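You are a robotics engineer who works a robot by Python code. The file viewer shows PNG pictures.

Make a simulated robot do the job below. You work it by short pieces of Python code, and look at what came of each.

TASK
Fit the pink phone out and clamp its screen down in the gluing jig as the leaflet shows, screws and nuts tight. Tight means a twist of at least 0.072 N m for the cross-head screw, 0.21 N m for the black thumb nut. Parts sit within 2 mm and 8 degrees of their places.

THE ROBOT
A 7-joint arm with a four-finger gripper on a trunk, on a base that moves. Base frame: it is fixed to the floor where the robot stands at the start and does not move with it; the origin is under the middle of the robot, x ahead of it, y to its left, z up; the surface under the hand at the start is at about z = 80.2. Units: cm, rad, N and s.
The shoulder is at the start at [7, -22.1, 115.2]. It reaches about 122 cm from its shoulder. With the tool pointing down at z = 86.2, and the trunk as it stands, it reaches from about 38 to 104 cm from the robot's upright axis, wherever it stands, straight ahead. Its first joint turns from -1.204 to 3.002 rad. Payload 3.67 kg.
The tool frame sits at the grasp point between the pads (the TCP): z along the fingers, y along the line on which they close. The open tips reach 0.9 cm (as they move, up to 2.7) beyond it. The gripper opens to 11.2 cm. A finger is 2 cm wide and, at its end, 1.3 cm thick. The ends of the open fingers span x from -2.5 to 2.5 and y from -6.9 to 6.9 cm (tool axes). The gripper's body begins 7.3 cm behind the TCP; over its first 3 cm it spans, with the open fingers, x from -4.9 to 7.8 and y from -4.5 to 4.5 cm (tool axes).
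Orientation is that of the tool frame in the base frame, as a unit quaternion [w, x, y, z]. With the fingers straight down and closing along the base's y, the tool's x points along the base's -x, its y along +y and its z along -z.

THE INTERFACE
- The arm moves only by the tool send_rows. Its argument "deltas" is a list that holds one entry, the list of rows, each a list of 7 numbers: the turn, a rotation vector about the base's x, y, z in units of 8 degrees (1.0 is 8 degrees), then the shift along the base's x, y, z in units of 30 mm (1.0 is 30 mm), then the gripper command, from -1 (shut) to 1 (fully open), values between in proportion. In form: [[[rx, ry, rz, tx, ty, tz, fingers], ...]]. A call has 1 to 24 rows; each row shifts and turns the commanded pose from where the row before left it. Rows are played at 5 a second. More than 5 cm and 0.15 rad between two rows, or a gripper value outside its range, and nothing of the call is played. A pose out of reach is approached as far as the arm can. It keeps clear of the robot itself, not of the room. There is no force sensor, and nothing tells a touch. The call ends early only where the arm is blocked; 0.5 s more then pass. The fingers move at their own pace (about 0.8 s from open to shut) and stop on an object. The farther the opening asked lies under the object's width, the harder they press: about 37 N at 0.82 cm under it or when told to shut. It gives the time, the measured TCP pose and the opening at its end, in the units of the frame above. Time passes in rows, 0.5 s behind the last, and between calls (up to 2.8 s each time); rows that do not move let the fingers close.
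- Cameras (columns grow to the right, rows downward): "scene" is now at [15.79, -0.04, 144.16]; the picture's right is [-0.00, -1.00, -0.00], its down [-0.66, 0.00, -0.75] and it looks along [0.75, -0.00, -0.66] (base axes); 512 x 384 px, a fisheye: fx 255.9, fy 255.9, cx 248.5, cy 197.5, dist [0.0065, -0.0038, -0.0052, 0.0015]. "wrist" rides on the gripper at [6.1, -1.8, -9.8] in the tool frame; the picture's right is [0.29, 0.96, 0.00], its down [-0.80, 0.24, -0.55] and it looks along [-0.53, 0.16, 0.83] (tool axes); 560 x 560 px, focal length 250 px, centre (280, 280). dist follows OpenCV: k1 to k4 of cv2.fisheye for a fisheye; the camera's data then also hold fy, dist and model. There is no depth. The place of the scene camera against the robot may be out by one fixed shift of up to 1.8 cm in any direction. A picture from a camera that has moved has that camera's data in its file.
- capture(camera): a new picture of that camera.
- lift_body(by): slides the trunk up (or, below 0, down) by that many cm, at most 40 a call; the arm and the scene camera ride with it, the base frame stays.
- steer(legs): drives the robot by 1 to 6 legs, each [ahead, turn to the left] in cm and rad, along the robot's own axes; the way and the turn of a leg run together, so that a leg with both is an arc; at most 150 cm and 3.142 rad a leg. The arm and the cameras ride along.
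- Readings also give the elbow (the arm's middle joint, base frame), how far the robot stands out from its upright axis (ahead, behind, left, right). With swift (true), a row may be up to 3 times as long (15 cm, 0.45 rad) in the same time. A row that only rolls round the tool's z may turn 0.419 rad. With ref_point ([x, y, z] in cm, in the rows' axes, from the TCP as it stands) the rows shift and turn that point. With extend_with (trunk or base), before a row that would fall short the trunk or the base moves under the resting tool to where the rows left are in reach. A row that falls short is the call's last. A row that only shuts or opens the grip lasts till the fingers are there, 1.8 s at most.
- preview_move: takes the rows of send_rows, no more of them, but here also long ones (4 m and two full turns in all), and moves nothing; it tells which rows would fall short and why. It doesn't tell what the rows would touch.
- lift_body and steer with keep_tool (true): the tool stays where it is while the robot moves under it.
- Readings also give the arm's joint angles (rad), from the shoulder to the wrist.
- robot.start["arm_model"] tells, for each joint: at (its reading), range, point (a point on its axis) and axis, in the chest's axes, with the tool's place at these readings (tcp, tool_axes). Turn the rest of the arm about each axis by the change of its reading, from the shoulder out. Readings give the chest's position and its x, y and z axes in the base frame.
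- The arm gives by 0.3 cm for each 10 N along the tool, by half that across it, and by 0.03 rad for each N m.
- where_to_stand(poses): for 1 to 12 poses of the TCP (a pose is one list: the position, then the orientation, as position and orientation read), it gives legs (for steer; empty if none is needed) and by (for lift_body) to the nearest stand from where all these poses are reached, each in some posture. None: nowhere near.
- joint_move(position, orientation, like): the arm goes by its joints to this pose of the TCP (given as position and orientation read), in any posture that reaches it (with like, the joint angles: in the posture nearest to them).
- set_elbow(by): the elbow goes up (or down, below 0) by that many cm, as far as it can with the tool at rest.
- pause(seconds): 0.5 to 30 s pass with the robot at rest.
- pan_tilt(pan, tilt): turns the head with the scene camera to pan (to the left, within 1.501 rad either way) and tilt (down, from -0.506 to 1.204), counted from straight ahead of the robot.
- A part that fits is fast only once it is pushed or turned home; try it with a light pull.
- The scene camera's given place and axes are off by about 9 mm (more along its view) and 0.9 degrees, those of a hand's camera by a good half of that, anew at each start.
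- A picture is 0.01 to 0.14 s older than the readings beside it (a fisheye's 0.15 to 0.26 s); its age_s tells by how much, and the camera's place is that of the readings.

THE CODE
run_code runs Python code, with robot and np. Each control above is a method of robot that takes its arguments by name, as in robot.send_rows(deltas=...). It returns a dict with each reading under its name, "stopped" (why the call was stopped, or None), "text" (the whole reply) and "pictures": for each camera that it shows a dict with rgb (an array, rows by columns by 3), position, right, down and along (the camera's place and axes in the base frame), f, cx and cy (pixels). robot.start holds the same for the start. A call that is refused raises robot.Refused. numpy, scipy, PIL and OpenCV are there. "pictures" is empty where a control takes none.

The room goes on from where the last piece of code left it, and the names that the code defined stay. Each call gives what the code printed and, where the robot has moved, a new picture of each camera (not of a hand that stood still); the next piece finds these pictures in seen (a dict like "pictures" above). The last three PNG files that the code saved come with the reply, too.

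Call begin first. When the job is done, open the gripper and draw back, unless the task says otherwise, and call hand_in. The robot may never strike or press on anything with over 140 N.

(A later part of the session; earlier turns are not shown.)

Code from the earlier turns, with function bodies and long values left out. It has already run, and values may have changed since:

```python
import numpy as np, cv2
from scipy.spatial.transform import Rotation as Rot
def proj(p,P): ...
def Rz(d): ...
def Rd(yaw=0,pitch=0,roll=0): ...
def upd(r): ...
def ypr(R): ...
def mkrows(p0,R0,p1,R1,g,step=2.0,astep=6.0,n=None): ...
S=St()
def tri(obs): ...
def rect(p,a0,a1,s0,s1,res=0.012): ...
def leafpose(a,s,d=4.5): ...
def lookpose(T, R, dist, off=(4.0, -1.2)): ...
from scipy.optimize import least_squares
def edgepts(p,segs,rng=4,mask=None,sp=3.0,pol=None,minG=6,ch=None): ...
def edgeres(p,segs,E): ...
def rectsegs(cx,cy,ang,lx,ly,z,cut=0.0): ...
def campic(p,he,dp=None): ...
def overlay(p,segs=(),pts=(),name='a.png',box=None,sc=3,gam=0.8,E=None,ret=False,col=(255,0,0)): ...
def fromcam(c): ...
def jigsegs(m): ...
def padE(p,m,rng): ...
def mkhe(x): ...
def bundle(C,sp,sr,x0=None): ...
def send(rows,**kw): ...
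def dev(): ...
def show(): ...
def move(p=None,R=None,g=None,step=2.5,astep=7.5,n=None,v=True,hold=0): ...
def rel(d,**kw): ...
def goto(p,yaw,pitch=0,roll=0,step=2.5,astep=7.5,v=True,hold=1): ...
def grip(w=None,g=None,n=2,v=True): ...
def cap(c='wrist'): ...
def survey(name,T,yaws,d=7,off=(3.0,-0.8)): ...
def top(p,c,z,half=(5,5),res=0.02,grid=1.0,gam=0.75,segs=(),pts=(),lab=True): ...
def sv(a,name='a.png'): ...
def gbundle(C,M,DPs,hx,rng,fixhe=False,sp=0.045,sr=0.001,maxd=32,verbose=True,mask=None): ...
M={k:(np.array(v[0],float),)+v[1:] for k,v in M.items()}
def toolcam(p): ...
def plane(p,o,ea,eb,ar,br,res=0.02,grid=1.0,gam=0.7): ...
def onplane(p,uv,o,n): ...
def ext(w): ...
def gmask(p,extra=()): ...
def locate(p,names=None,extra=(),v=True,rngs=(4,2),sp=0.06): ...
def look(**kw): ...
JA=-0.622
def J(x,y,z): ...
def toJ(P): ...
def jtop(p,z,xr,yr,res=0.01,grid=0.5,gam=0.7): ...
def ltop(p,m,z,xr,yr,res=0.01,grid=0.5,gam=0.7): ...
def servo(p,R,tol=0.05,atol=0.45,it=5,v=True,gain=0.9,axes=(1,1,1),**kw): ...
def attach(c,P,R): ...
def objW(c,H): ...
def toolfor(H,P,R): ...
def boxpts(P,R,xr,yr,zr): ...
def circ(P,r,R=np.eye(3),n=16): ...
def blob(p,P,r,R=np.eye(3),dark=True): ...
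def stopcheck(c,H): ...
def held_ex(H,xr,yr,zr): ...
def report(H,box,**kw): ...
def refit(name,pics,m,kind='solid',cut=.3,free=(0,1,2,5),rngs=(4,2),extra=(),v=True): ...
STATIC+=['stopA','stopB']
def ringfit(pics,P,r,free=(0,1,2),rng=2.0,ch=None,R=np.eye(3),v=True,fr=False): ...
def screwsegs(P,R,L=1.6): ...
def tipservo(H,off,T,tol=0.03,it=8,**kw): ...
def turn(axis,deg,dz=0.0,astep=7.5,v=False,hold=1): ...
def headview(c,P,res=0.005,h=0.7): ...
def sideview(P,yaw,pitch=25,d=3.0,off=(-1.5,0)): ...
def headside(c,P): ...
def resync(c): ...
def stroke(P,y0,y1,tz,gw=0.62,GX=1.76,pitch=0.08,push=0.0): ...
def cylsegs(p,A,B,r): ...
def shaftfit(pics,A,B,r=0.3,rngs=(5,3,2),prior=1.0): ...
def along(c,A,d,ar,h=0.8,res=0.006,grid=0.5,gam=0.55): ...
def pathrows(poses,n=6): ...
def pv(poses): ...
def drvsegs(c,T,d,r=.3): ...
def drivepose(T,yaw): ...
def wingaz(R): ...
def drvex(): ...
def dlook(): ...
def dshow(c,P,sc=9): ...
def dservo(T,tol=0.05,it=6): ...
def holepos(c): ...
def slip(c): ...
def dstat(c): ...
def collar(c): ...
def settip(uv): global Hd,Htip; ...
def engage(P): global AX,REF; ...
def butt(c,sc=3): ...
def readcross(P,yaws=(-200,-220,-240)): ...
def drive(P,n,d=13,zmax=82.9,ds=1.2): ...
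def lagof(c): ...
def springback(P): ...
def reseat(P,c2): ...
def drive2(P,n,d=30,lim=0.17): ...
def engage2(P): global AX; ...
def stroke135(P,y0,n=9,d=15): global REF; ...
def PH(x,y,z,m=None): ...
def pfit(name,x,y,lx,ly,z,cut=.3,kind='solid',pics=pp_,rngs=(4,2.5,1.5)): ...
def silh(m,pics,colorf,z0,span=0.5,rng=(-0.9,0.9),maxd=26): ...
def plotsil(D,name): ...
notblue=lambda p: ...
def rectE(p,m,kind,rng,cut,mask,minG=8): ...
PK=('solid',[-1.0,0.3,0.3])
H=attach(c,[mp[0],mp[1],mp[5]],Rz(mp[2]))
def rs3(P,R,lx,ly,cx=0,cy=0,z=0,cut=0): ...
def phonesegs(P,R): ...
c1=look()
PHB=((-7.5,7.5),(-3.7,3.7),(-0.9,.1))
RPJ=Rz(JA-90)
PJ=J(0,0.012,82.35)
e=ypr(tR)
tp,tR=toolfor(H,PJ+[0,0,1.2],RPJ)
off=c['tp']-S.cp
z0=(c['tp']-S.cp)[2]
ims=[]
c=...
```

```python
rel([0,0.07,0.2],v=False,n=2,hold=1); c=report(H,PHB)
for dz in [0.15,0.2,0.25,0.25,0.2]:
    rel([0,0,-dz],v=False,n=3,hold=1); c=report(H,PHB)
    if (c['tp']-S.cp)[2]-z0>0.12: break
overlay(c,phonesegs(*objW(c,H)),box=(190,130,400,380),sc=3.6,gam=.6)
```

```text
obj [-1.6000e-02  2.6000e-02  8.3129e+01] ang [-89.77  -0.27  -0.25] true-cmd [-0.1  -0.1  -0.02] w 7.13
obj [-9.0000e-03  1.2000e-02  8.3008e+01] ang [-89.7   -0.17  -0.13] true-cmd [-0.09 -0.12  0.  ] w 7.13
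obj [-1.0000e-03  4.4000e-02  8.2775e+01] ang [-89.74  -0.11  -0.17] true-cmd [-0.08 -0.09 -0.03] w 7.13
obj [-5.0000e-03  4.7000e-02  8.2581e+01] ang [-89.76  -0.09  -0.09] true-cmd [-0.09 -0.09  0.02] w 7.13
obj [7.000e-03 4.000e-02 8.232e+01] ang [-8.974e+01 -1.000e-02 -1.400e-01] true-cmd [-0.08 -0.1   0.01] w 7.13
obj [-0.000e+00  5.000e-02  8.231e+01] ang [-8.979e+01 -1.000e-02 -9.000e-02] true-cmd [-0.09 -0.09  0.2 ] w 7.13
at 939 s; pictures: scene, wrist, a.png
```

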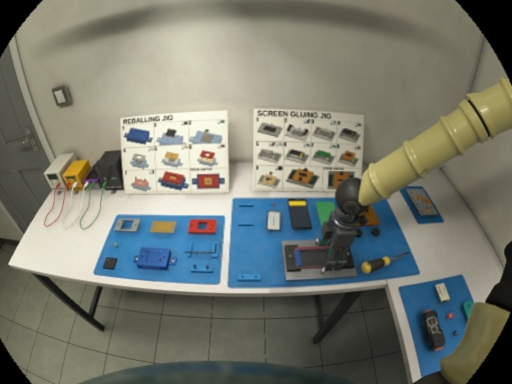

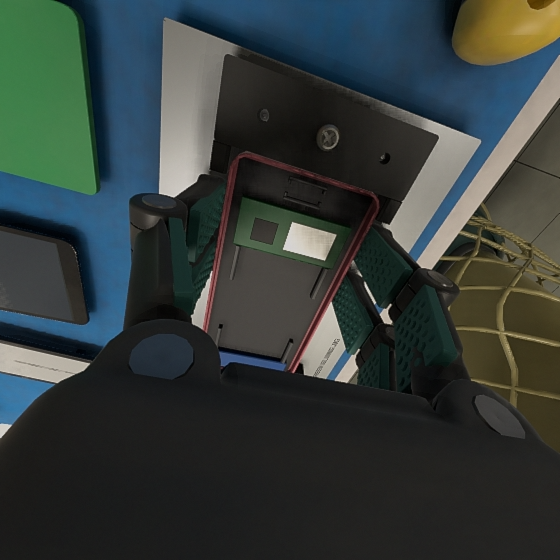

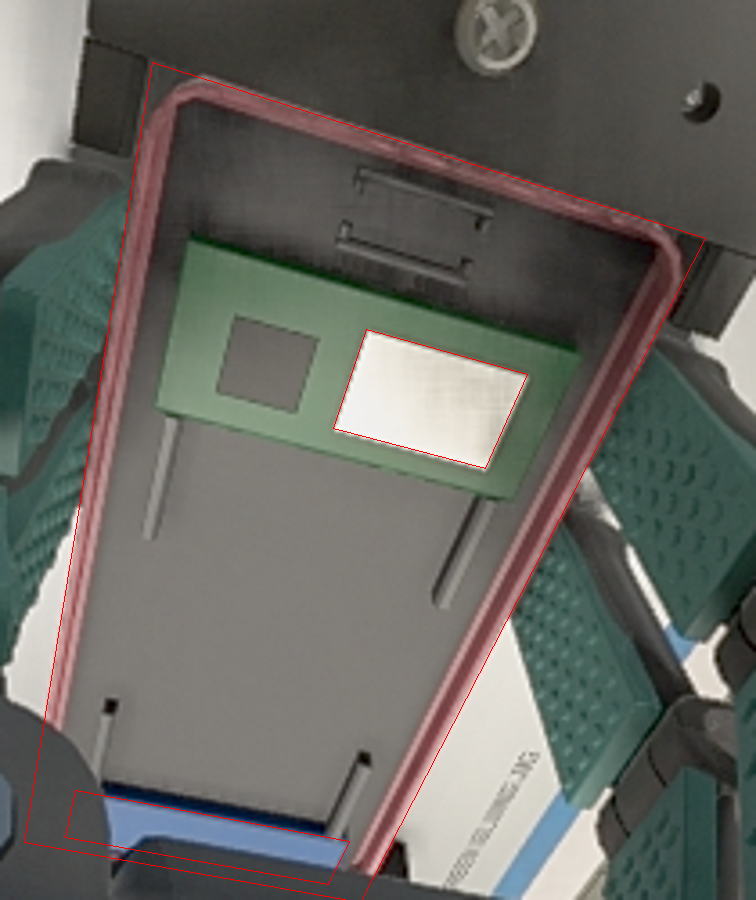

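```python
rel([0,0,0.17],v=False,n=1,hold=1); grip(7.8,n=3,v=False)
rel([0,0,5.5],step=1.0,v=False); grip(11.2,v=False)
V=[look()]
for T,yaw,d in [(J(0,2,82),-180,7),(J(0,-3,82),-90,7),(J(0,0,82),0,7)]:
    goto(lookpose(T,Rd(yaw),d,(2,-.8)),yaw,hold=2,v=False); V.append(look())
mph=refit('phone',V,[*J(0,0.04,0)[:2],JA-90,14.598,7.122,82.31],PK,1.2,rngs=(2.5,1.5))
P=PH(4.089,-1,0,mph); refit('shield',V,[P[0],P[1],mph[2],1.583,2.384,82.13],'flat',.2,rngs=(2.5,1.5)); print(toJ(P))
STATIC+=['phone','shield']
sv(np.vstack([ltop(c,mph,82.31,(-9,9),(-4.6,4.6),0.014,1,0.6) for c in V[1::2]]))
```

```text
loc 455 tp [ 31.684 -89.888  89.329] -cmd [-0.112 -0.086 -0.021] [ 0.11  0.07 -0.02] -read [-0.01 -0.04  0.  ] n 585 med 0.14 sd [0.005 0.004 0.005]
loc 456 tp [ 29.678 -85.495  88.924] -cmd [-0.079 -0.03  -0.076] [-0.31 -0.13  0.08] -read [-0.08 -0.05 -0.01] n 433 med 0.17 sd [0.004 0.007 0.005]
loc 457 tp [ 32.459 -91.663  88.892] -cmd [-0.044  0.001 -0.108] [ 0.27  0.   -0.09] -read [-0.01 -0.    0.02] n 366 med 0.27 sd [0.005 0.006 0.006]
loc 458 tp [ 33.656 -85.912  88.933] -cmd [-0.08  -0.047 -0.067] [ 0.14  0.19 -0.1 ] -read [-0.01 -0.02 -0.04] n 488 med 0.17 sd [0.004 0.006 0.005]
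phone jig xy z [-1.0000e-03  4.4000e-02  8.2334e+01] ang -90.01 size [14.598  7.122] sd [0.003 0.006 0.047 0.008] n 468 med 0.71
shield jig xy z [-1.003 -4.025 82.132] ang -90.03 size [1.583 2.384] sd [0.005 0.005 0.239 0.015] n 126 med 0.19
[-1.00162961 -4.04480531  0.        ]
at 952 s; pictures: scene, wrist, a.png
```

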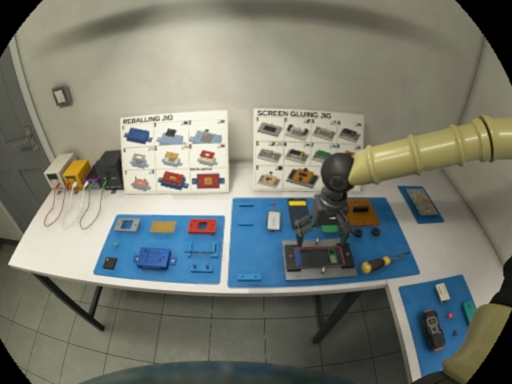

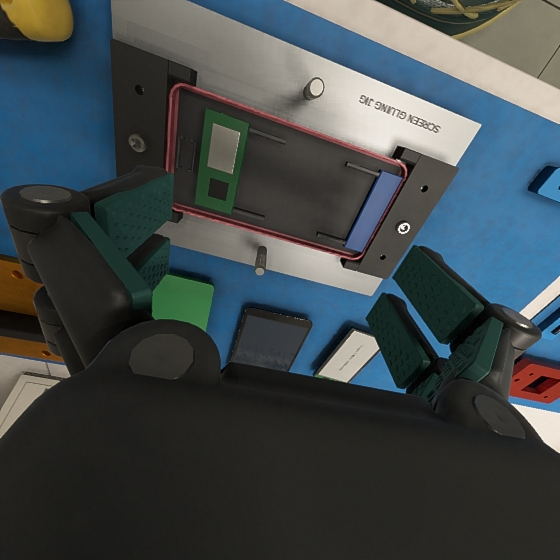

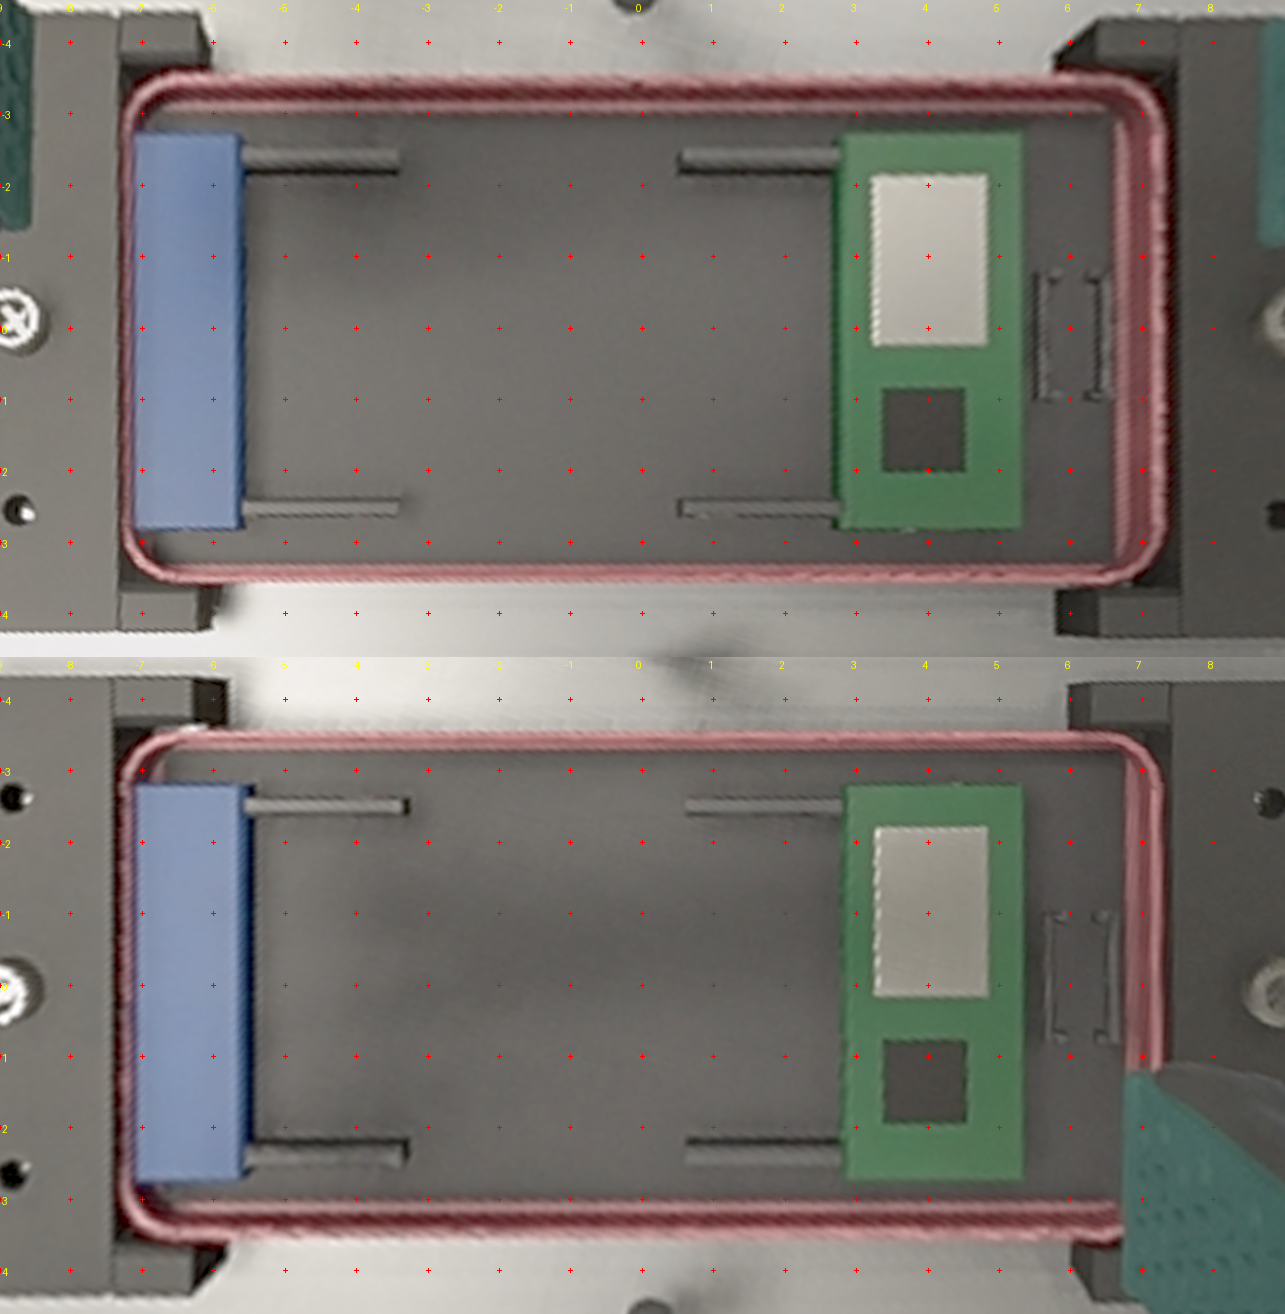

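```python
goto([45,-78,90],0,hold=0,v=False)
EV=[]; E0=np.array([54.75,-74.6,80.4])
for yaw,pi,off,z in [(0,0,(1.5,0),83.3),(0,22,(0,0),84.0),(-90,0,(1.0,0),83.3),(-90,22,(0,0),84.0),(-180,0,(0,0),83.3)]:
    R=Rd(yaw,pi); pp=E0-Rd(yaw)@np.array([off[0],off[1],0]); pp[2]=z
    if pi: pp=E0-R@np.array([0,0,3.9])
    goto([pp[0],pp[1],86.5],yaw,pi,v=False,hold=0); goto(pp,yaw,pi,v=False,hold=2); EV.append(look()); rel([0,0,2.5],v=False)
def crop(c,P,h=32,sc=6,gam=.65,**kw):
    u=proj(c,np.asarray(P,float)); return overlay(c,box=(int(u[0])-h,int(u[1])-h,int(u[0])+h,int(u[1])+h),sc=sc,gam=gam,ret=True,**kw)
sv(np.hstack([crop(c,E0+[0,.3,0],30,6.5)[::-1,::-1] for c in EV]))
sv(np.vstack([np.hstack([top(c,E0+[0,.3,0],z,(1.4,1.4),0.0072,0.5) for c in EV]) for z in (80.5,81.0)]),'b.png')
```

```text
loc 459 tp [ 56.236 -74.553  83.435] -cmd [-0.014  0.047  0.135] [ 0.09  0.24 -0.24] -read [-0.01  0.01 -0.01] n 233 med 0.12 sd [0.004 0.004 0.005]
loc 460 tp [ 53.298 -74.566  83.954] -cmd [ 0.009  0.034 -0.062] [0.29 0.01 0.19] -read [-0.   -0.09 -0.02] n 248 med 0.1 sd [0.006 0.003 0.005]
loc 461 tp [ 54.818 -75.576  83.406] -cmd [0.068 0.024 0.106] [ 0.23 -0.04 -0.25] -read [-0.06 -0.05 -0.02] n 257 med 0.08 sd [0.004 0.004 0.005]
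loc 462 tp [ 54.809 -73.208  83.963] -cmd [ 0.059 -0.069 -0.053] [-0.   -0.25  0.05] -read [ 0.02 -0.02 -0.  ] n 220 med 0.06 sd [0.005 0.009 0.006]
loc 463 tp [ 54.621 -74.61   83.315] -cmd [-0.129 -0.01   0.015] [-0.24 -0.13  0.03] -read [ 0.    0.01 -0.01] n 30 med 0.05 sd [0.019 0.012 0.023]
at 973 s; pictures: scene, wrist, a.png, b.png
```

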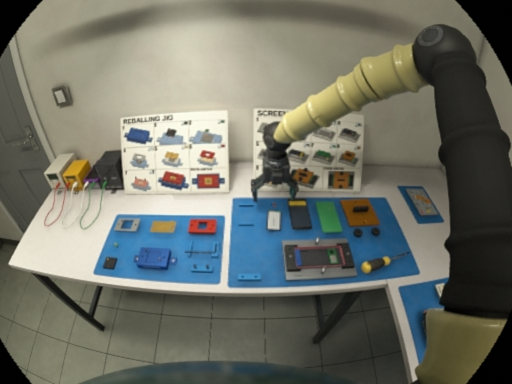

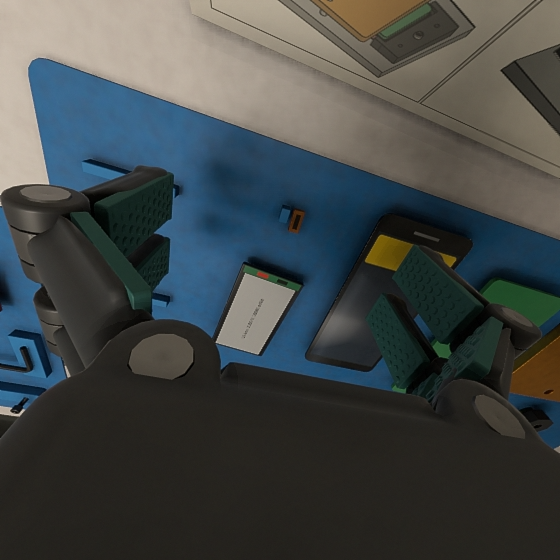

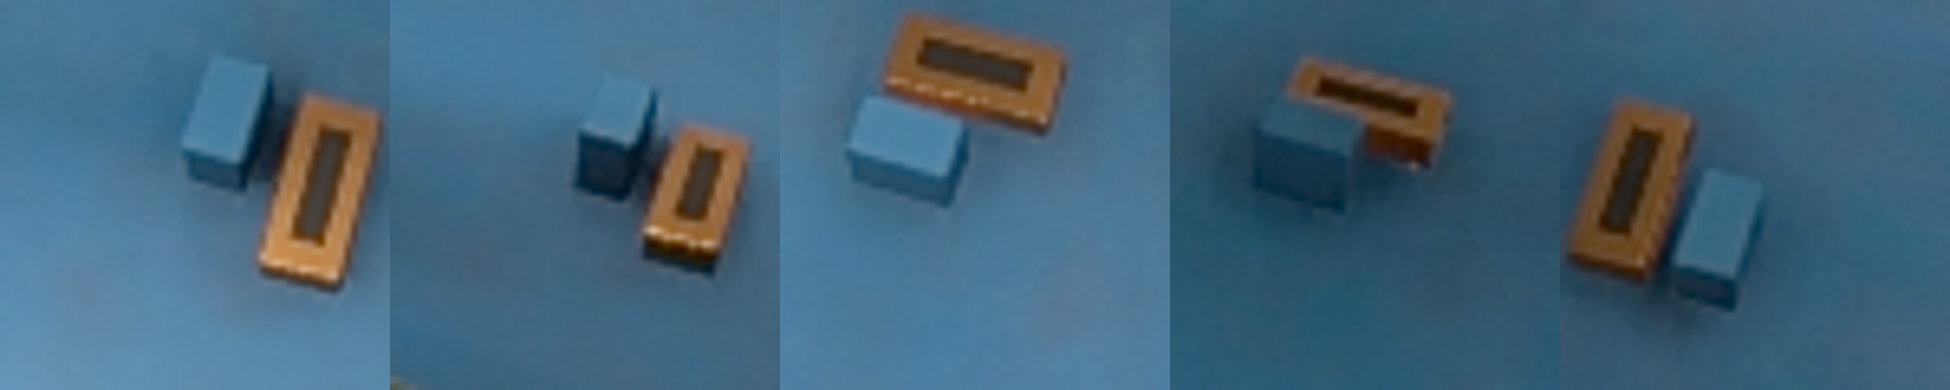

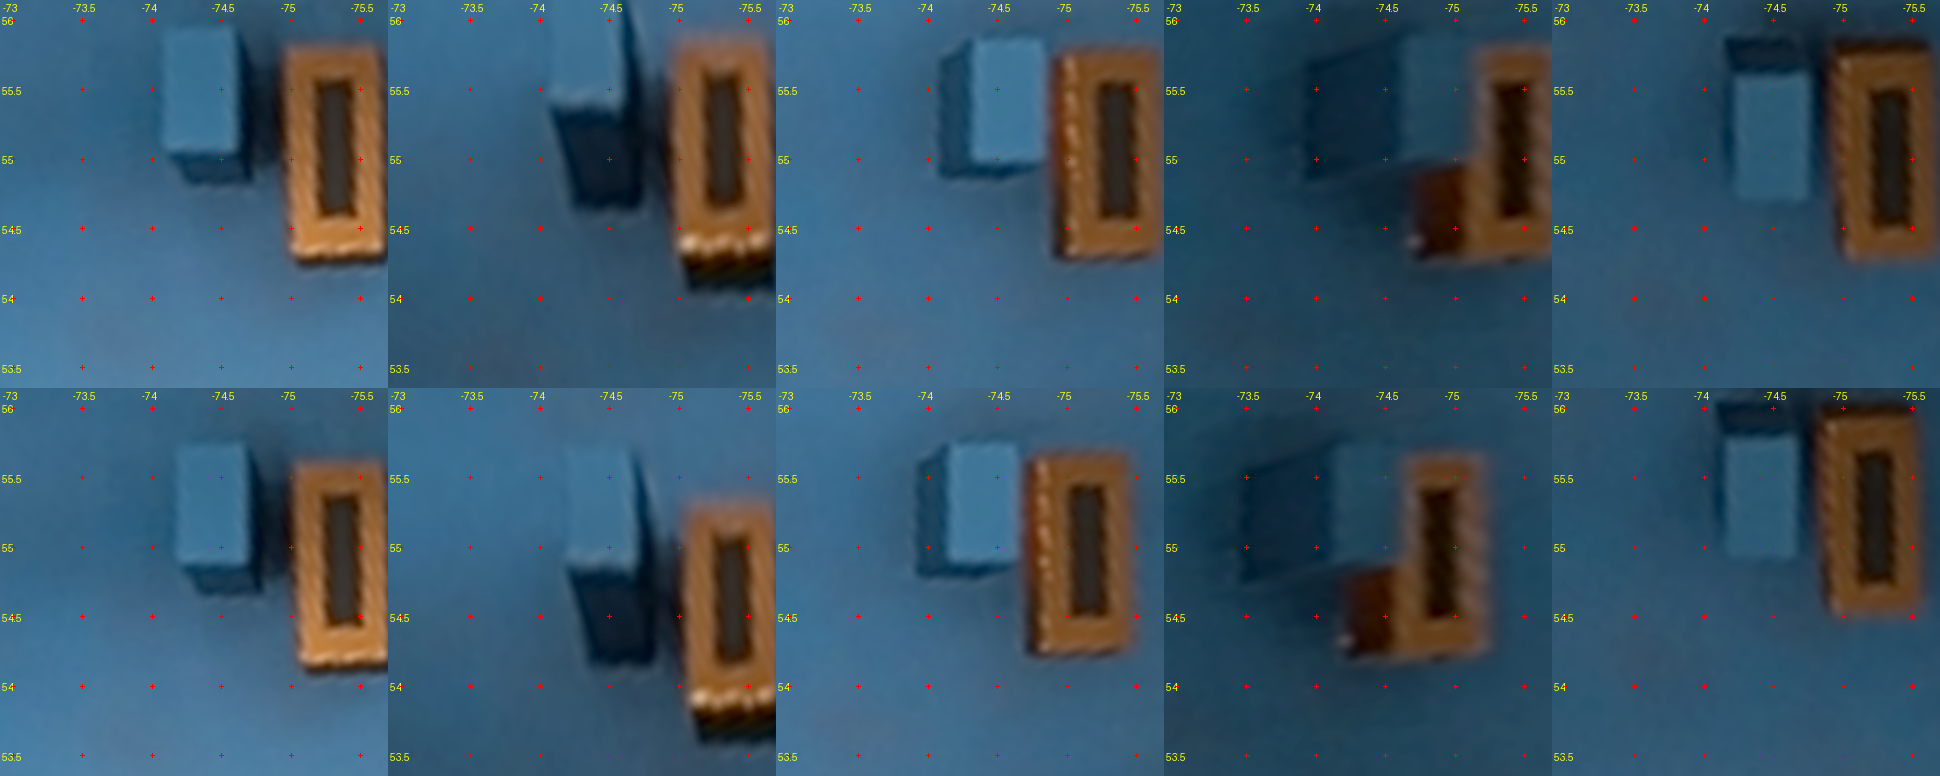

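```python
EP=refit('ear',EV,[55.06,-75.31,1.5,1.5,0.7,80.55],('solid',[-1,0,.7]),0.12,free=range(6),rngs=(2,1.5)); print(EP.round(3))
SL=refit('slot',EV,[55.06,-75.31,1.5,0.97,0.28,80.55],('flat',[1,0,0]),0.05,free=range(6),rngs=(2,1.5)); print(SL.round(3))
def touch(P,R,z0,n=8,dz=0.1):
    move([P[0],P[1],z0],R,step=1.0,hold=1,v=False); out=[]
    for k in range(n):
        c=look(v=False); out.append((round(c['tp'][2],3),round((c['tp']-S.cp)[2],2)))
        if k>1 and out[-1][1]-out[0][1]>0.22: break
        rel([0,0,-dz],n=1,hold=1,v=False)
    print(out,ypr(c['tR']).round(2)); rel([0,0,1],n=1,v=False); return c
goto([36,-68,88],-90,0,hold=0,v=False); grip(1.5,v=False)
c=touch([36,-68],Rd(-90),83.15,dz=.13)
c=touch([36,-68],Rd(-90,13),83.6,dz=.13)
grip(4.5,v=False); c=touch([36,-68],Rd(-90),83.1,dz=.13)
grip(6.75,v=False); c=touch([36,-68],Rd(-90),82.8,dz=.13)
```

```text
ear jig xy z [23.189 11.604 80.609] ang 2.13 size [1.447 0.667] sd [0.013 0.007 0.288 0.033 0.018 0.024] n 46 med 0.11
[ 55.05  -75.314   1.508   1.447   0.667  80.609]
slot jig xy z [23.189 11.594 80.584] ang 2.1 size [0.983 0.279] sd [0.007 0.005 0.29  0.014 0.01  0.012] n 68 med 0.09
[ 55.049 -75.323   1.477   0.983   0.279  80.584]
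[(np.float64(83.062), np.float64(-0.09)), (np.float64(82.986), np.float64(-0.03)), (np.float64(82.893), np.float64(0.0)), (np.float64(82.894), np.float64(0.13)), (np.float64(82.892), np.float64(0.26))] [-8.998e+01 -8.000e-02  6.000e-02]
[(np.float64(83.49), np.float64(-0.11)), (np.float64(83.383), np.float64(-0.09)), (np.float64(83.378), np.float64(0.04)), (np.float64(83.375), np.float64(0.16))] [-90.07  12.8    0.14]
[(np.float64(82.991), np.float64(-0.11)), (np.float64(82.841), np.float64(-0.13)), (np.float64(82.835), np.float64(-0.0)), (np.float64(82.845), np.float64(0.13))] [-9.002e+01  3.000e-02  3.000e-02]
[(np.float64(82.766), np.float64(-0.03)), (np.float64(82.624), np.float64(-0.05)), (np.float64(82.593), np.float64(0.05)), (np.float64(82.602), np.float64(0.19)), (np.float64(82.59), np.float64(0.31))] [-9.006e+01 -6.000e-02  5.000e-02]
at 993 s; pictures: scene, wrist
```

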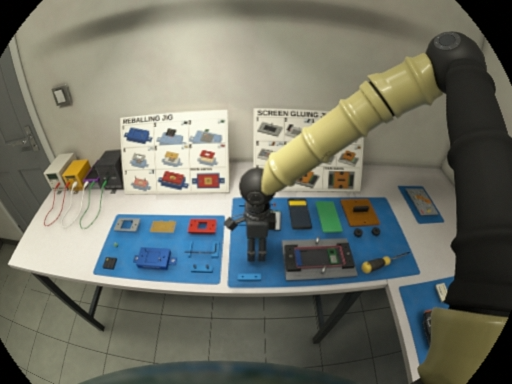

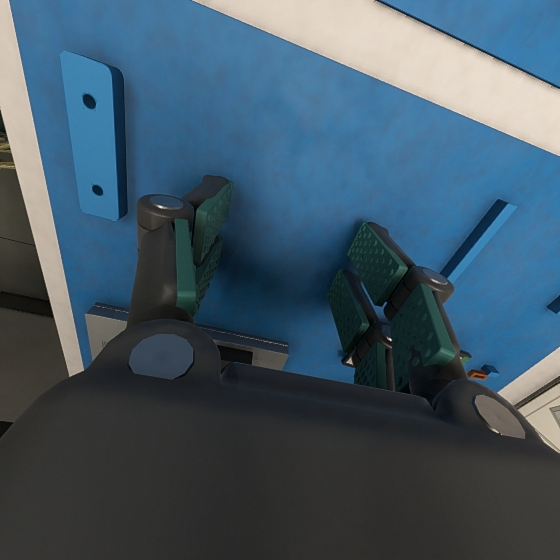

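```python
def ext(w): return float(np.interp(w,[0,1,1.5,3,4.5,6.75,8,9,10,11.2],[2.63,2.68,2.70,2.72,2.65,2.405,2.14,1.85,1.48,0.9]))
EC=np.array([55.05,-75.32,80.57]); ey_=-88.5; Re=Rd(ey_,13)
uY=Rz(ey_)@np.array([-1,0,0.])
tp=EC+uY*(0.33-1.84); tp[2]=83.40
goto([40,-70,87],ey_,13,hold=0,v=False); grip(2.4,v=False)
goto([tp[0],tp[1],86.5],ey_,13,hold=0,v=False)
move(tp+[0,0,1.2],step=1,hold=1,v=False)
c=servo(tp+[0,0,1.2],Re,tol=0.06)
rel([0,0,-1.0],step=0.5,hold=1,v=False)
c=servo(tp+[0,0,0.17],Re,tol=0.06)
rel([0,0,-0.2],n=1,hold=1,v=False); c=look()
def earsegs(P,R): return np.concatenate([rs3(P,R,1.48,0.69),rs3(P,R,0.98,0.28)])
sv(crop(c,EC,40,10,segs=earsegs(EC,Rz(1.5))))
```

```text
servo 0 err [0.016 0.086 0.147] [0.02 0.35 0.01] true-cmd [-0.02 -0.09 -0.15]
 servo 1 err [ 0.005  0.006 -0.045] [0.01 0.31 0.05] true-cmd [-0.02 -0.08 -0.09]
 servo 0 err [ 0.019  0.156 -0.113] [0.04 0.31 0.08] true-cmd [-0.03 -0.23 -0.05]
 servo 1 err [0.094 0.044 0.033] [0.01 0.3  0.02] true-cmd [-0.13 -0.26 -0.09]
 servo 2 err [-0.011 -0.089  0.004] [-0.    0.31  0.03] true-cmd [-0.11 -0.17 -0.09]
 servo 3 err [-0.001  0.059  0.008] [-0.01  0.28  0.06] true-cmd [-0.11 -0.24 -0.1 ]
loc 488 tp [ 55.117 -76.807  83.43 ] -cmd [-0.08  -0.154 -0.034] [ 0.02 -0.3   0.01] -read [ 0.01  0.01 -0.01] n 289 med 0.09 sd [0.004 0.004 0.004]
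at 1002 s; pictures: scene, wrist, a.png
```

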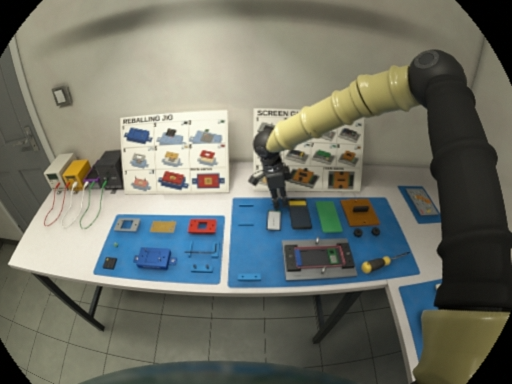

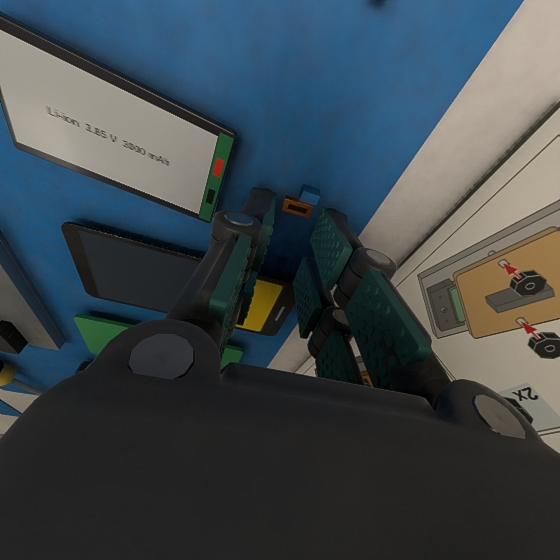

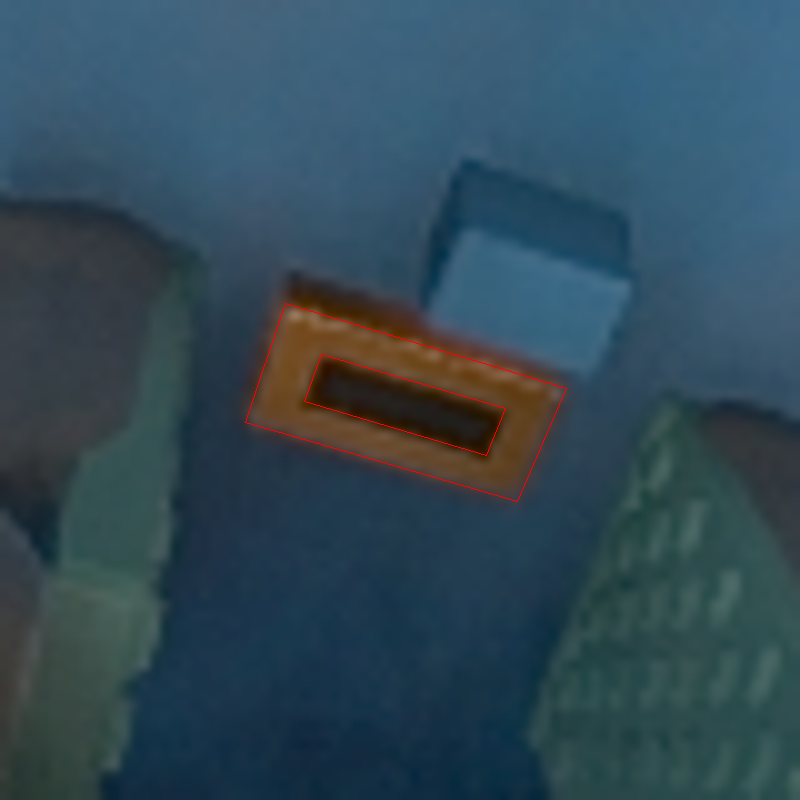

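```python
grip(1.75,n=2,v=False); c0=look(); grip(1.25,n=3); c1=look()
H=attach(c1,EC,Rz(1.5)); print(H[0])
rel([0,-0.05,0.6],n=3,hold=1,v=False); c2=look()
sv(np.hstack([overlay(k,earsegs(*(objW(k,H) if k is c2 else (EC,Rz(1.5)))),box=(265,175,335,245),sc=8,gam=.6,ret=True) for k in (c0,c1,c2)]))
```

```text
loc 489 tp [ 55.129 -76.87   83.396] -cmd [-0.068 -0.217 -0.069] [ 0.06 -0.22 -0.07] -read [-0.01 -0.02  0.03] n 287 med 0.08 sd [0.004 0.004 0.004]
t 1004.2 cmd [ 55.2  -76.65  83.46] [-88.5  13.    0. ] dev [-0.16 -0.28 -0.09] [ 0.06 -0.23  0.02] w 1.51 q [ 2.04  0.3   0.64  1.65  1.94  1.03 -0.58]
loc 490 tp [ 55.047 -76.891  83.382] -cmd [-0.15  -0.238 -0.082] [ 0.06 -0.27 -0.05] -read [0.02 0.03 0.06] n 287 med 0.08 sd [0.003 0.004 0.004]
[2.16027884 0.02984806 2.38903136]
loc 491 tp [ 55.098 -76.879  83.949] -cmd [-0.099 -0.177 -0.115] [ 0.12 -0.21 -0.06] -read [ 0.   -0.02  0.08] n 294 med 0.1 sd [0.004 0.004 0.004]
at 1005 s; pictures: scene, wrist, a.png
```

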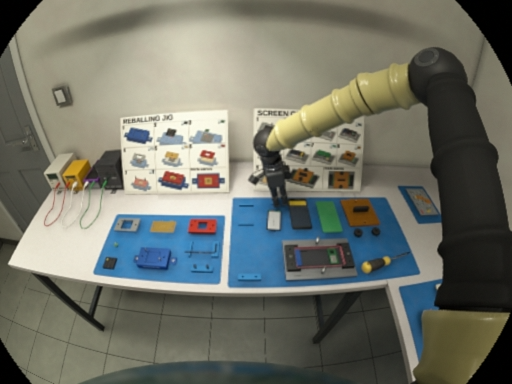

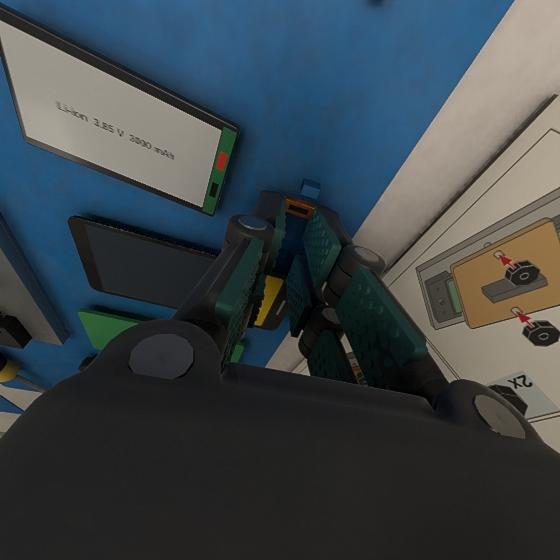

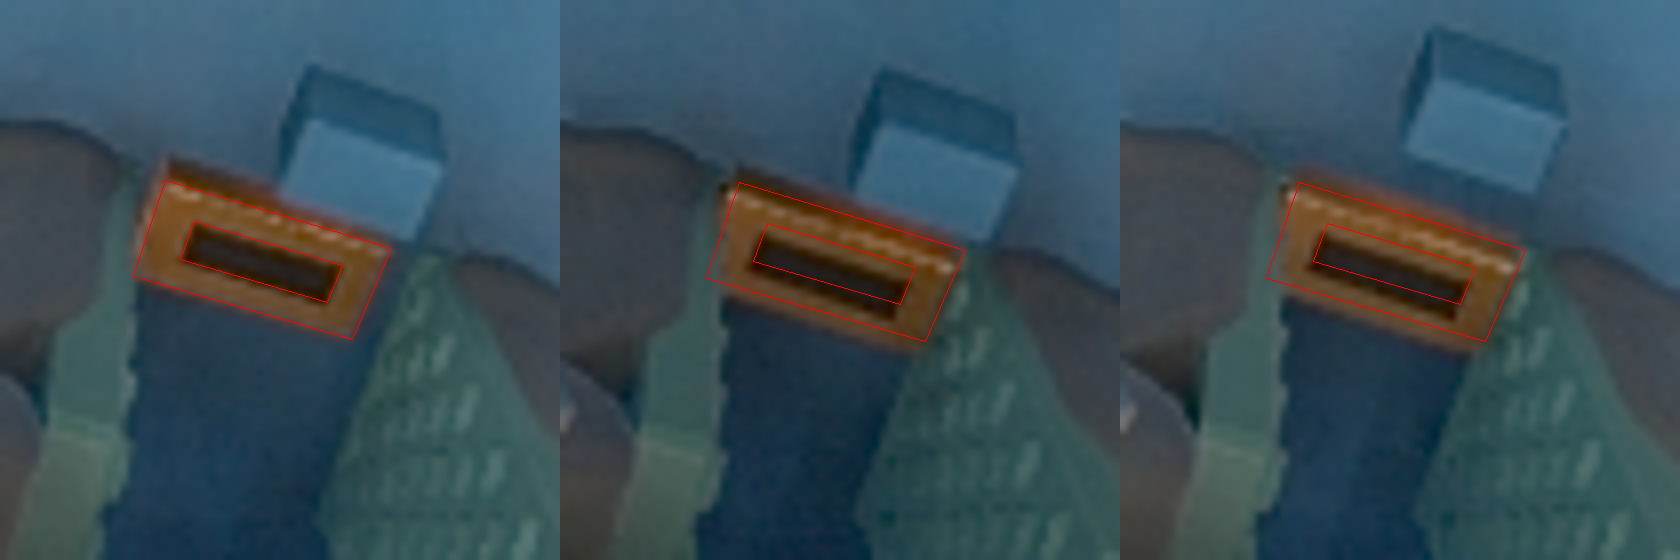

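```python
def fitheld(c,H,segf,ch=None,free=(0,1,5),rngs=(2.5,1.5),mask=None,minG=5,v=True):
    """refit a held thing's pose (object axes: x,y,z,rx,ry,rz) from its edges"""
    free=list(free); x=np.zeros(6)
    def HH(x): return (H[0]+H[1]@x[:3],H[1]@Rot.from_rotvec(x[3:]).as_matrix())
    for k in rngs:
        E=edgepts(c,segf(*objW(c,HH(x))),k,mask,sp=2,ch=ch,minG=minG)
        def f(y):
            z=np.zeros(6); z[free]=y; e=edgeres(c,segf(*objW(c,HH(z))),E)/0.5
            return np.r_[e/(1+e**2)**.5,z[:3]/0.3,z[3:]/0.05]
        o=least_squares(f,x[free],x_scale=0.02); x[free]=o.x
    if v: print('held shift',x[:3].round(3),np.degrees(x[3:]).round(2),len(E),np.median(np.abs(o.fun)).round(2))
    return HH(x)
slot=lambda P,R: rs3(P,R,0.98,0.28,cut=0.03)
H=fitheld(c2,H,slot,[1,0,0]); H=fitheld(c2,H,slot,[1,0,0])
rel([0,0,5],step=1.5,v=False)
ES=PH(6.28,0,82.03,mph); RE=Rz(JA+180)
tp,tR=toolfor(H,ES+[0,0,0.75],RE); e=ypr(tR); print(tp,e)
goto([42,-86,90],-180,13,hold=0,v=False); goto([tp[0],tp[1],90],e[0]-360,e[1],e[2],hold=0,v=False)
move(tp+[0.1,0.05,0.6],step=1.2,hold=1,v=False)
EB=((-.8,.8),(-.4,.4),(-.4,0))
c=tipservo(H,[0,0,0],ES+[0,0,0.75],tol=0.05); H=fitheld(c,H,slot,[1,0,0]); c=report(H,EB)
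def brk(z=81.82): return rs3(PH(6.28,0,z,mph),Rz(mph[2]),0.8,1.57)
overlay(c,np.concatenate([earsegs(*objW(c,H)),brk()]),box=(255,160,345,245),sc=11,gam=.5)
```

```text
held shift [-0.019 -0.097  0.   ] [ 0.    0.   -1.86] 21 0.06
held shift [-0.001 -0.     0.   ] [ 0.    0.   -0.44] 20 0.05
[ 31.64819487 -91.42751414  85.59213563] [91.56975604 12.94689384  0.27711973]
 tip err [ 0.06   0.118 -0.528] true-cmd [-0.16 -0.17 -0.07]
 tip err [-0.054  0.034 -0.159] true-cmd [-0.09 -0.18 -0.02]
 tip err [0.018 0.004 0.018] true-cmd [-0.12 -0.17 -0.07]
held shift [0.001 0.005 0.   ] [0.   0.   0.05] 21 0.02
obj [-2.1000e-02 -6.2460e+00  8.2762e+01] ang [-1.7984e+02 -1.3000e-01  3.0000e-02] true-cmd [-0.12 -0.17 -0.07] w 1.51
at 1015 s; pictures: scene, wrist, a.png
```

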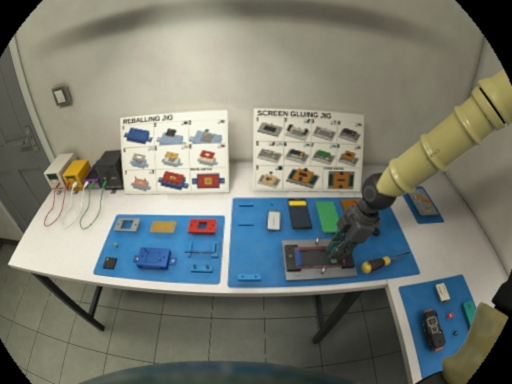

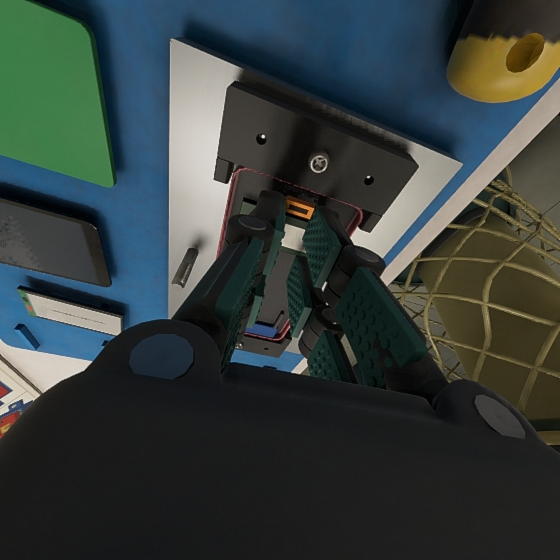

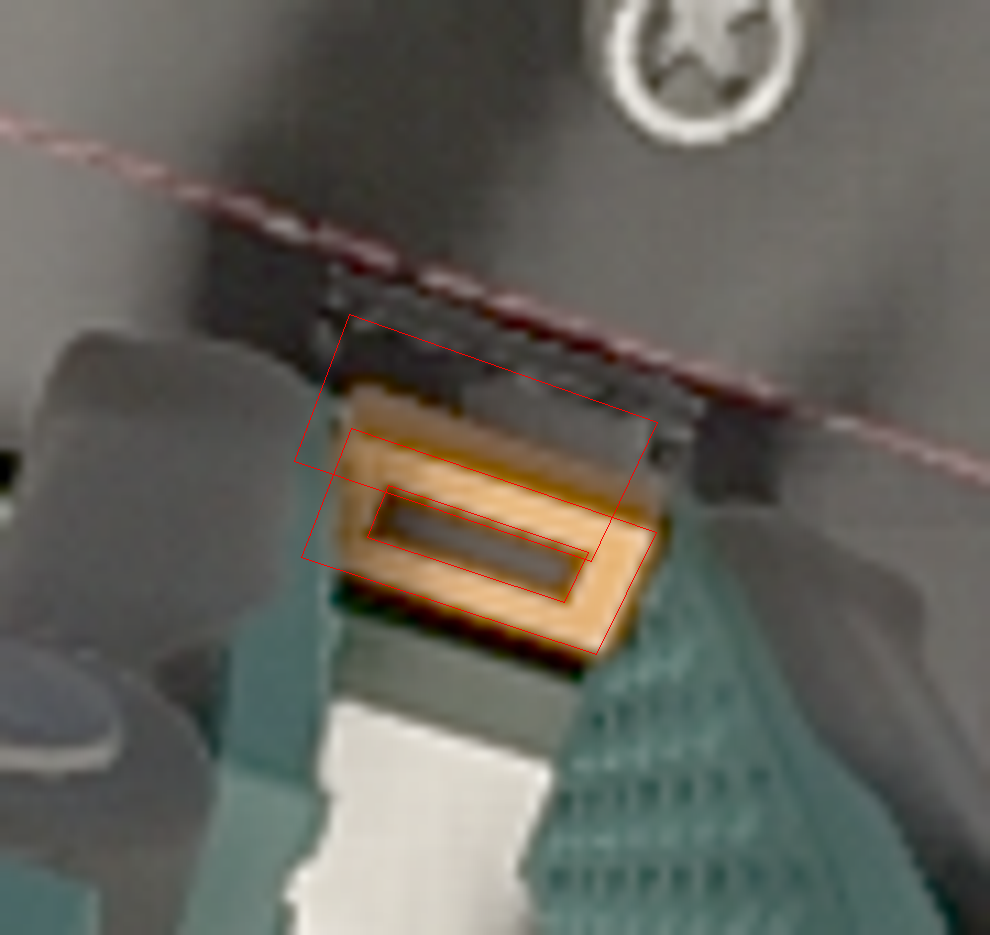

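```python
rel([0,0,-0.42],n=2,hold=1,v=False)
c=tipservo(H,[0,0,0],ES+[0,0,0.3],tol=0.035,it=8); z0=(c['tp']-S.cp)[2]
for k in range(3):
    rel([0,0,-0.12],n=1,hold=1,v=False); c=report(H,EB)
    if (c['tp']-S.cp)[2]-z0>0.09: break
fitheld(c,H,slot,[1,0,0])
overlay(c,np.concatenate([earsegs(*objW(c,H)),brk()]),box=(255,160,345,245),sc=11,gam=.5)
```

```text
tip err [-0.012 -0.078 -0.024] true-cmd [-0.09 -0.09 -0.06]
 tip err [ 0.006  0.005 -0.006] true-cmd [-0.1  -0.11 -0.06]
obj [ 7.0000e-03 -6.2080e+00  8.2278e+01] ang [-1.7993e+02 -1.0000e-01  7.0000e-02] true-cmd [-0.08 -0.07  0.  ] w 1.51
obj [ 1.8000e-02 -6.1990e+00  8.2263e+01] ang [-1.7989e+02 -1.1000e-01  8.0000e-02] true-cmd [-0.07 -0.06  0.11] w 1.51
held shift [-0.  0.  0.] [ 0.    0.   -0.02] 21 0.01
at 1018 s; pictures: scene, wrist, a.png
```

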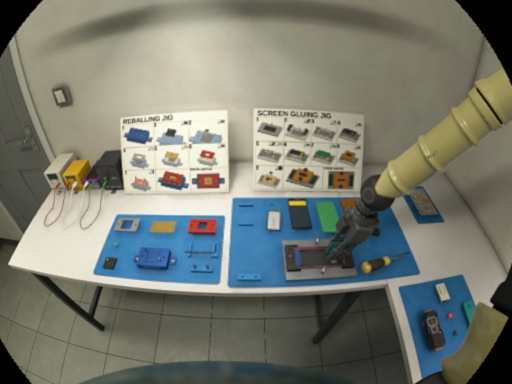

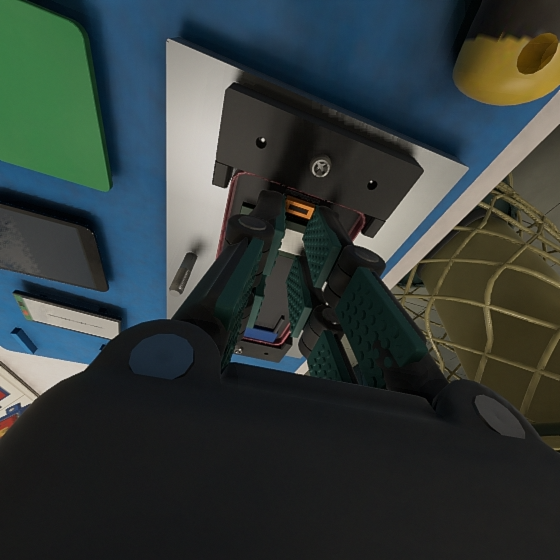

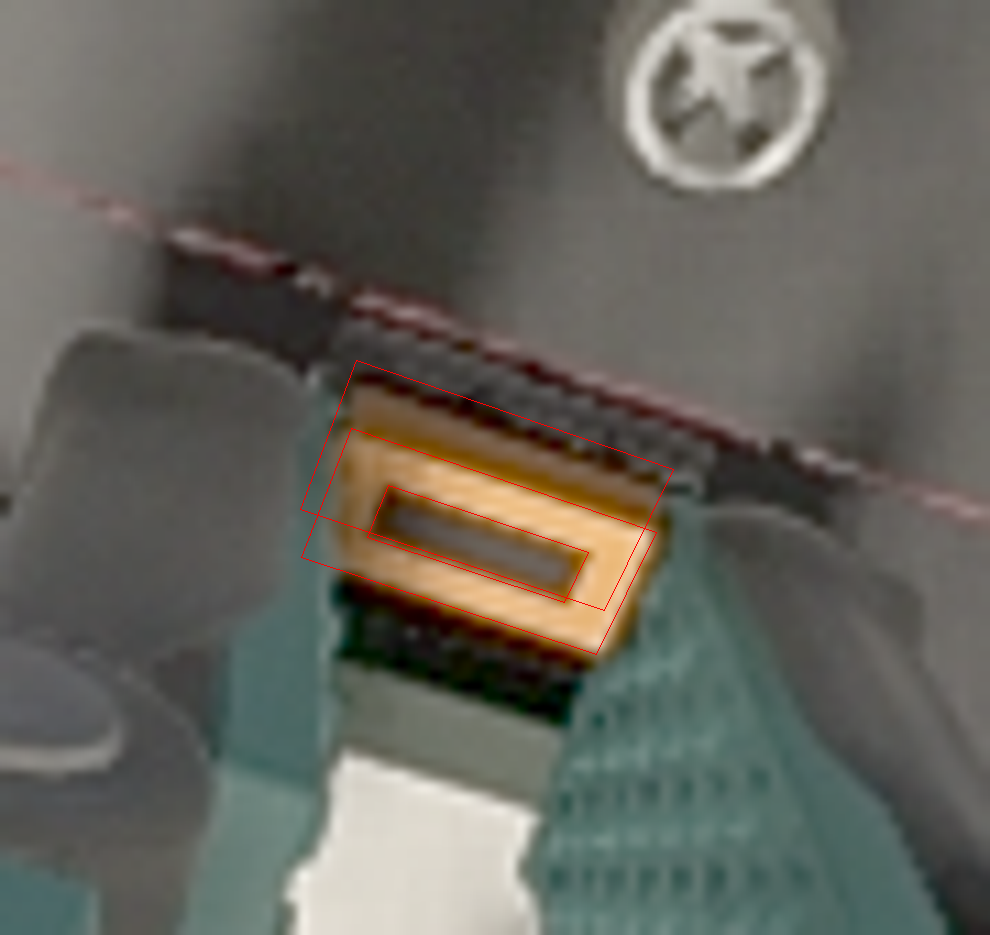

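```python
for k in range(6):
    P,R=objW(c,H); e=ES-P
    if np.abs(e[:2]).max()<0.022 and P[2]<82.31: break
    p1=S.cp+[e[0]*.8,e[1]*.8,0.05 if k==0 else 0]
    send(mkrows(S.cp,S.cR,p1+[0,0,0.2],S.cR,S.g,n=1)); move(p1,n=1,hold=1,v=False); c=report(H,EB)
a0=overlay(c,np.concatenate([earsegs(ES,RE),brk()]),box=(265,170,335,240),sc=8,gam=.5,ret=True)
grip(2.0,n=3); c=look()
a1=overlay(c,np.concatenate([earsegs(ES,RE),brk()]),box=(265,170,335,240),sc=8,gam=.5,ret=True)
rel([0,0,1.5],step=0.5,hold=1,v=False); c=look()
a2=crop(c,ES,35,8,.5,segs=earsegs(ES,RE))
sv(np.hstack([a0,a1,a2]))
```

```text
obj [-2.0000e-02 -6.2090e+00  8.2259e+01] ang [-1.7992e+02 -1.2000e-01  9.0000e-02] true-cmd [-0.09 -0.04  0.05] w 1.51
obj [ 1.000e-03 -6.223e+00  8.226e+01] ang [-1.7987e+02 -8.0000e-02  4.0000e-02] true-cmd [-0.09 -0.04  0.06] w 1.51
t 1020.7 cmd [ 31.74 -91.37  85.01] [91.6 12.9  0.3] dev [-0.04 -0.05  0.05] [ 0.01 -0.06  0.11] w 1.96 q [2.48 0.51 0.05 2.25 2.43 0.34 1.96]
loc 502 tp [ 31.674 -91.407  85.059] -cmd [-0.068 -0.037  0.045] [-0.   -0.05  0.06] -read [-0.01  0.04  0.01] n 233 med 0.14 sd [0.004 0.01  0.005]
loc 503 tp [ 31.663 -91.469  86.502] -cmd [-0.079 -0.099 -0.012] [-0.    0.03  0.09] -read [ 0.02 -0.06 -0.01] n 266 med 0.15 sd [0.004 0.007 0.006]
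at 1022 s; pictures: scene, wrist, a.png
```

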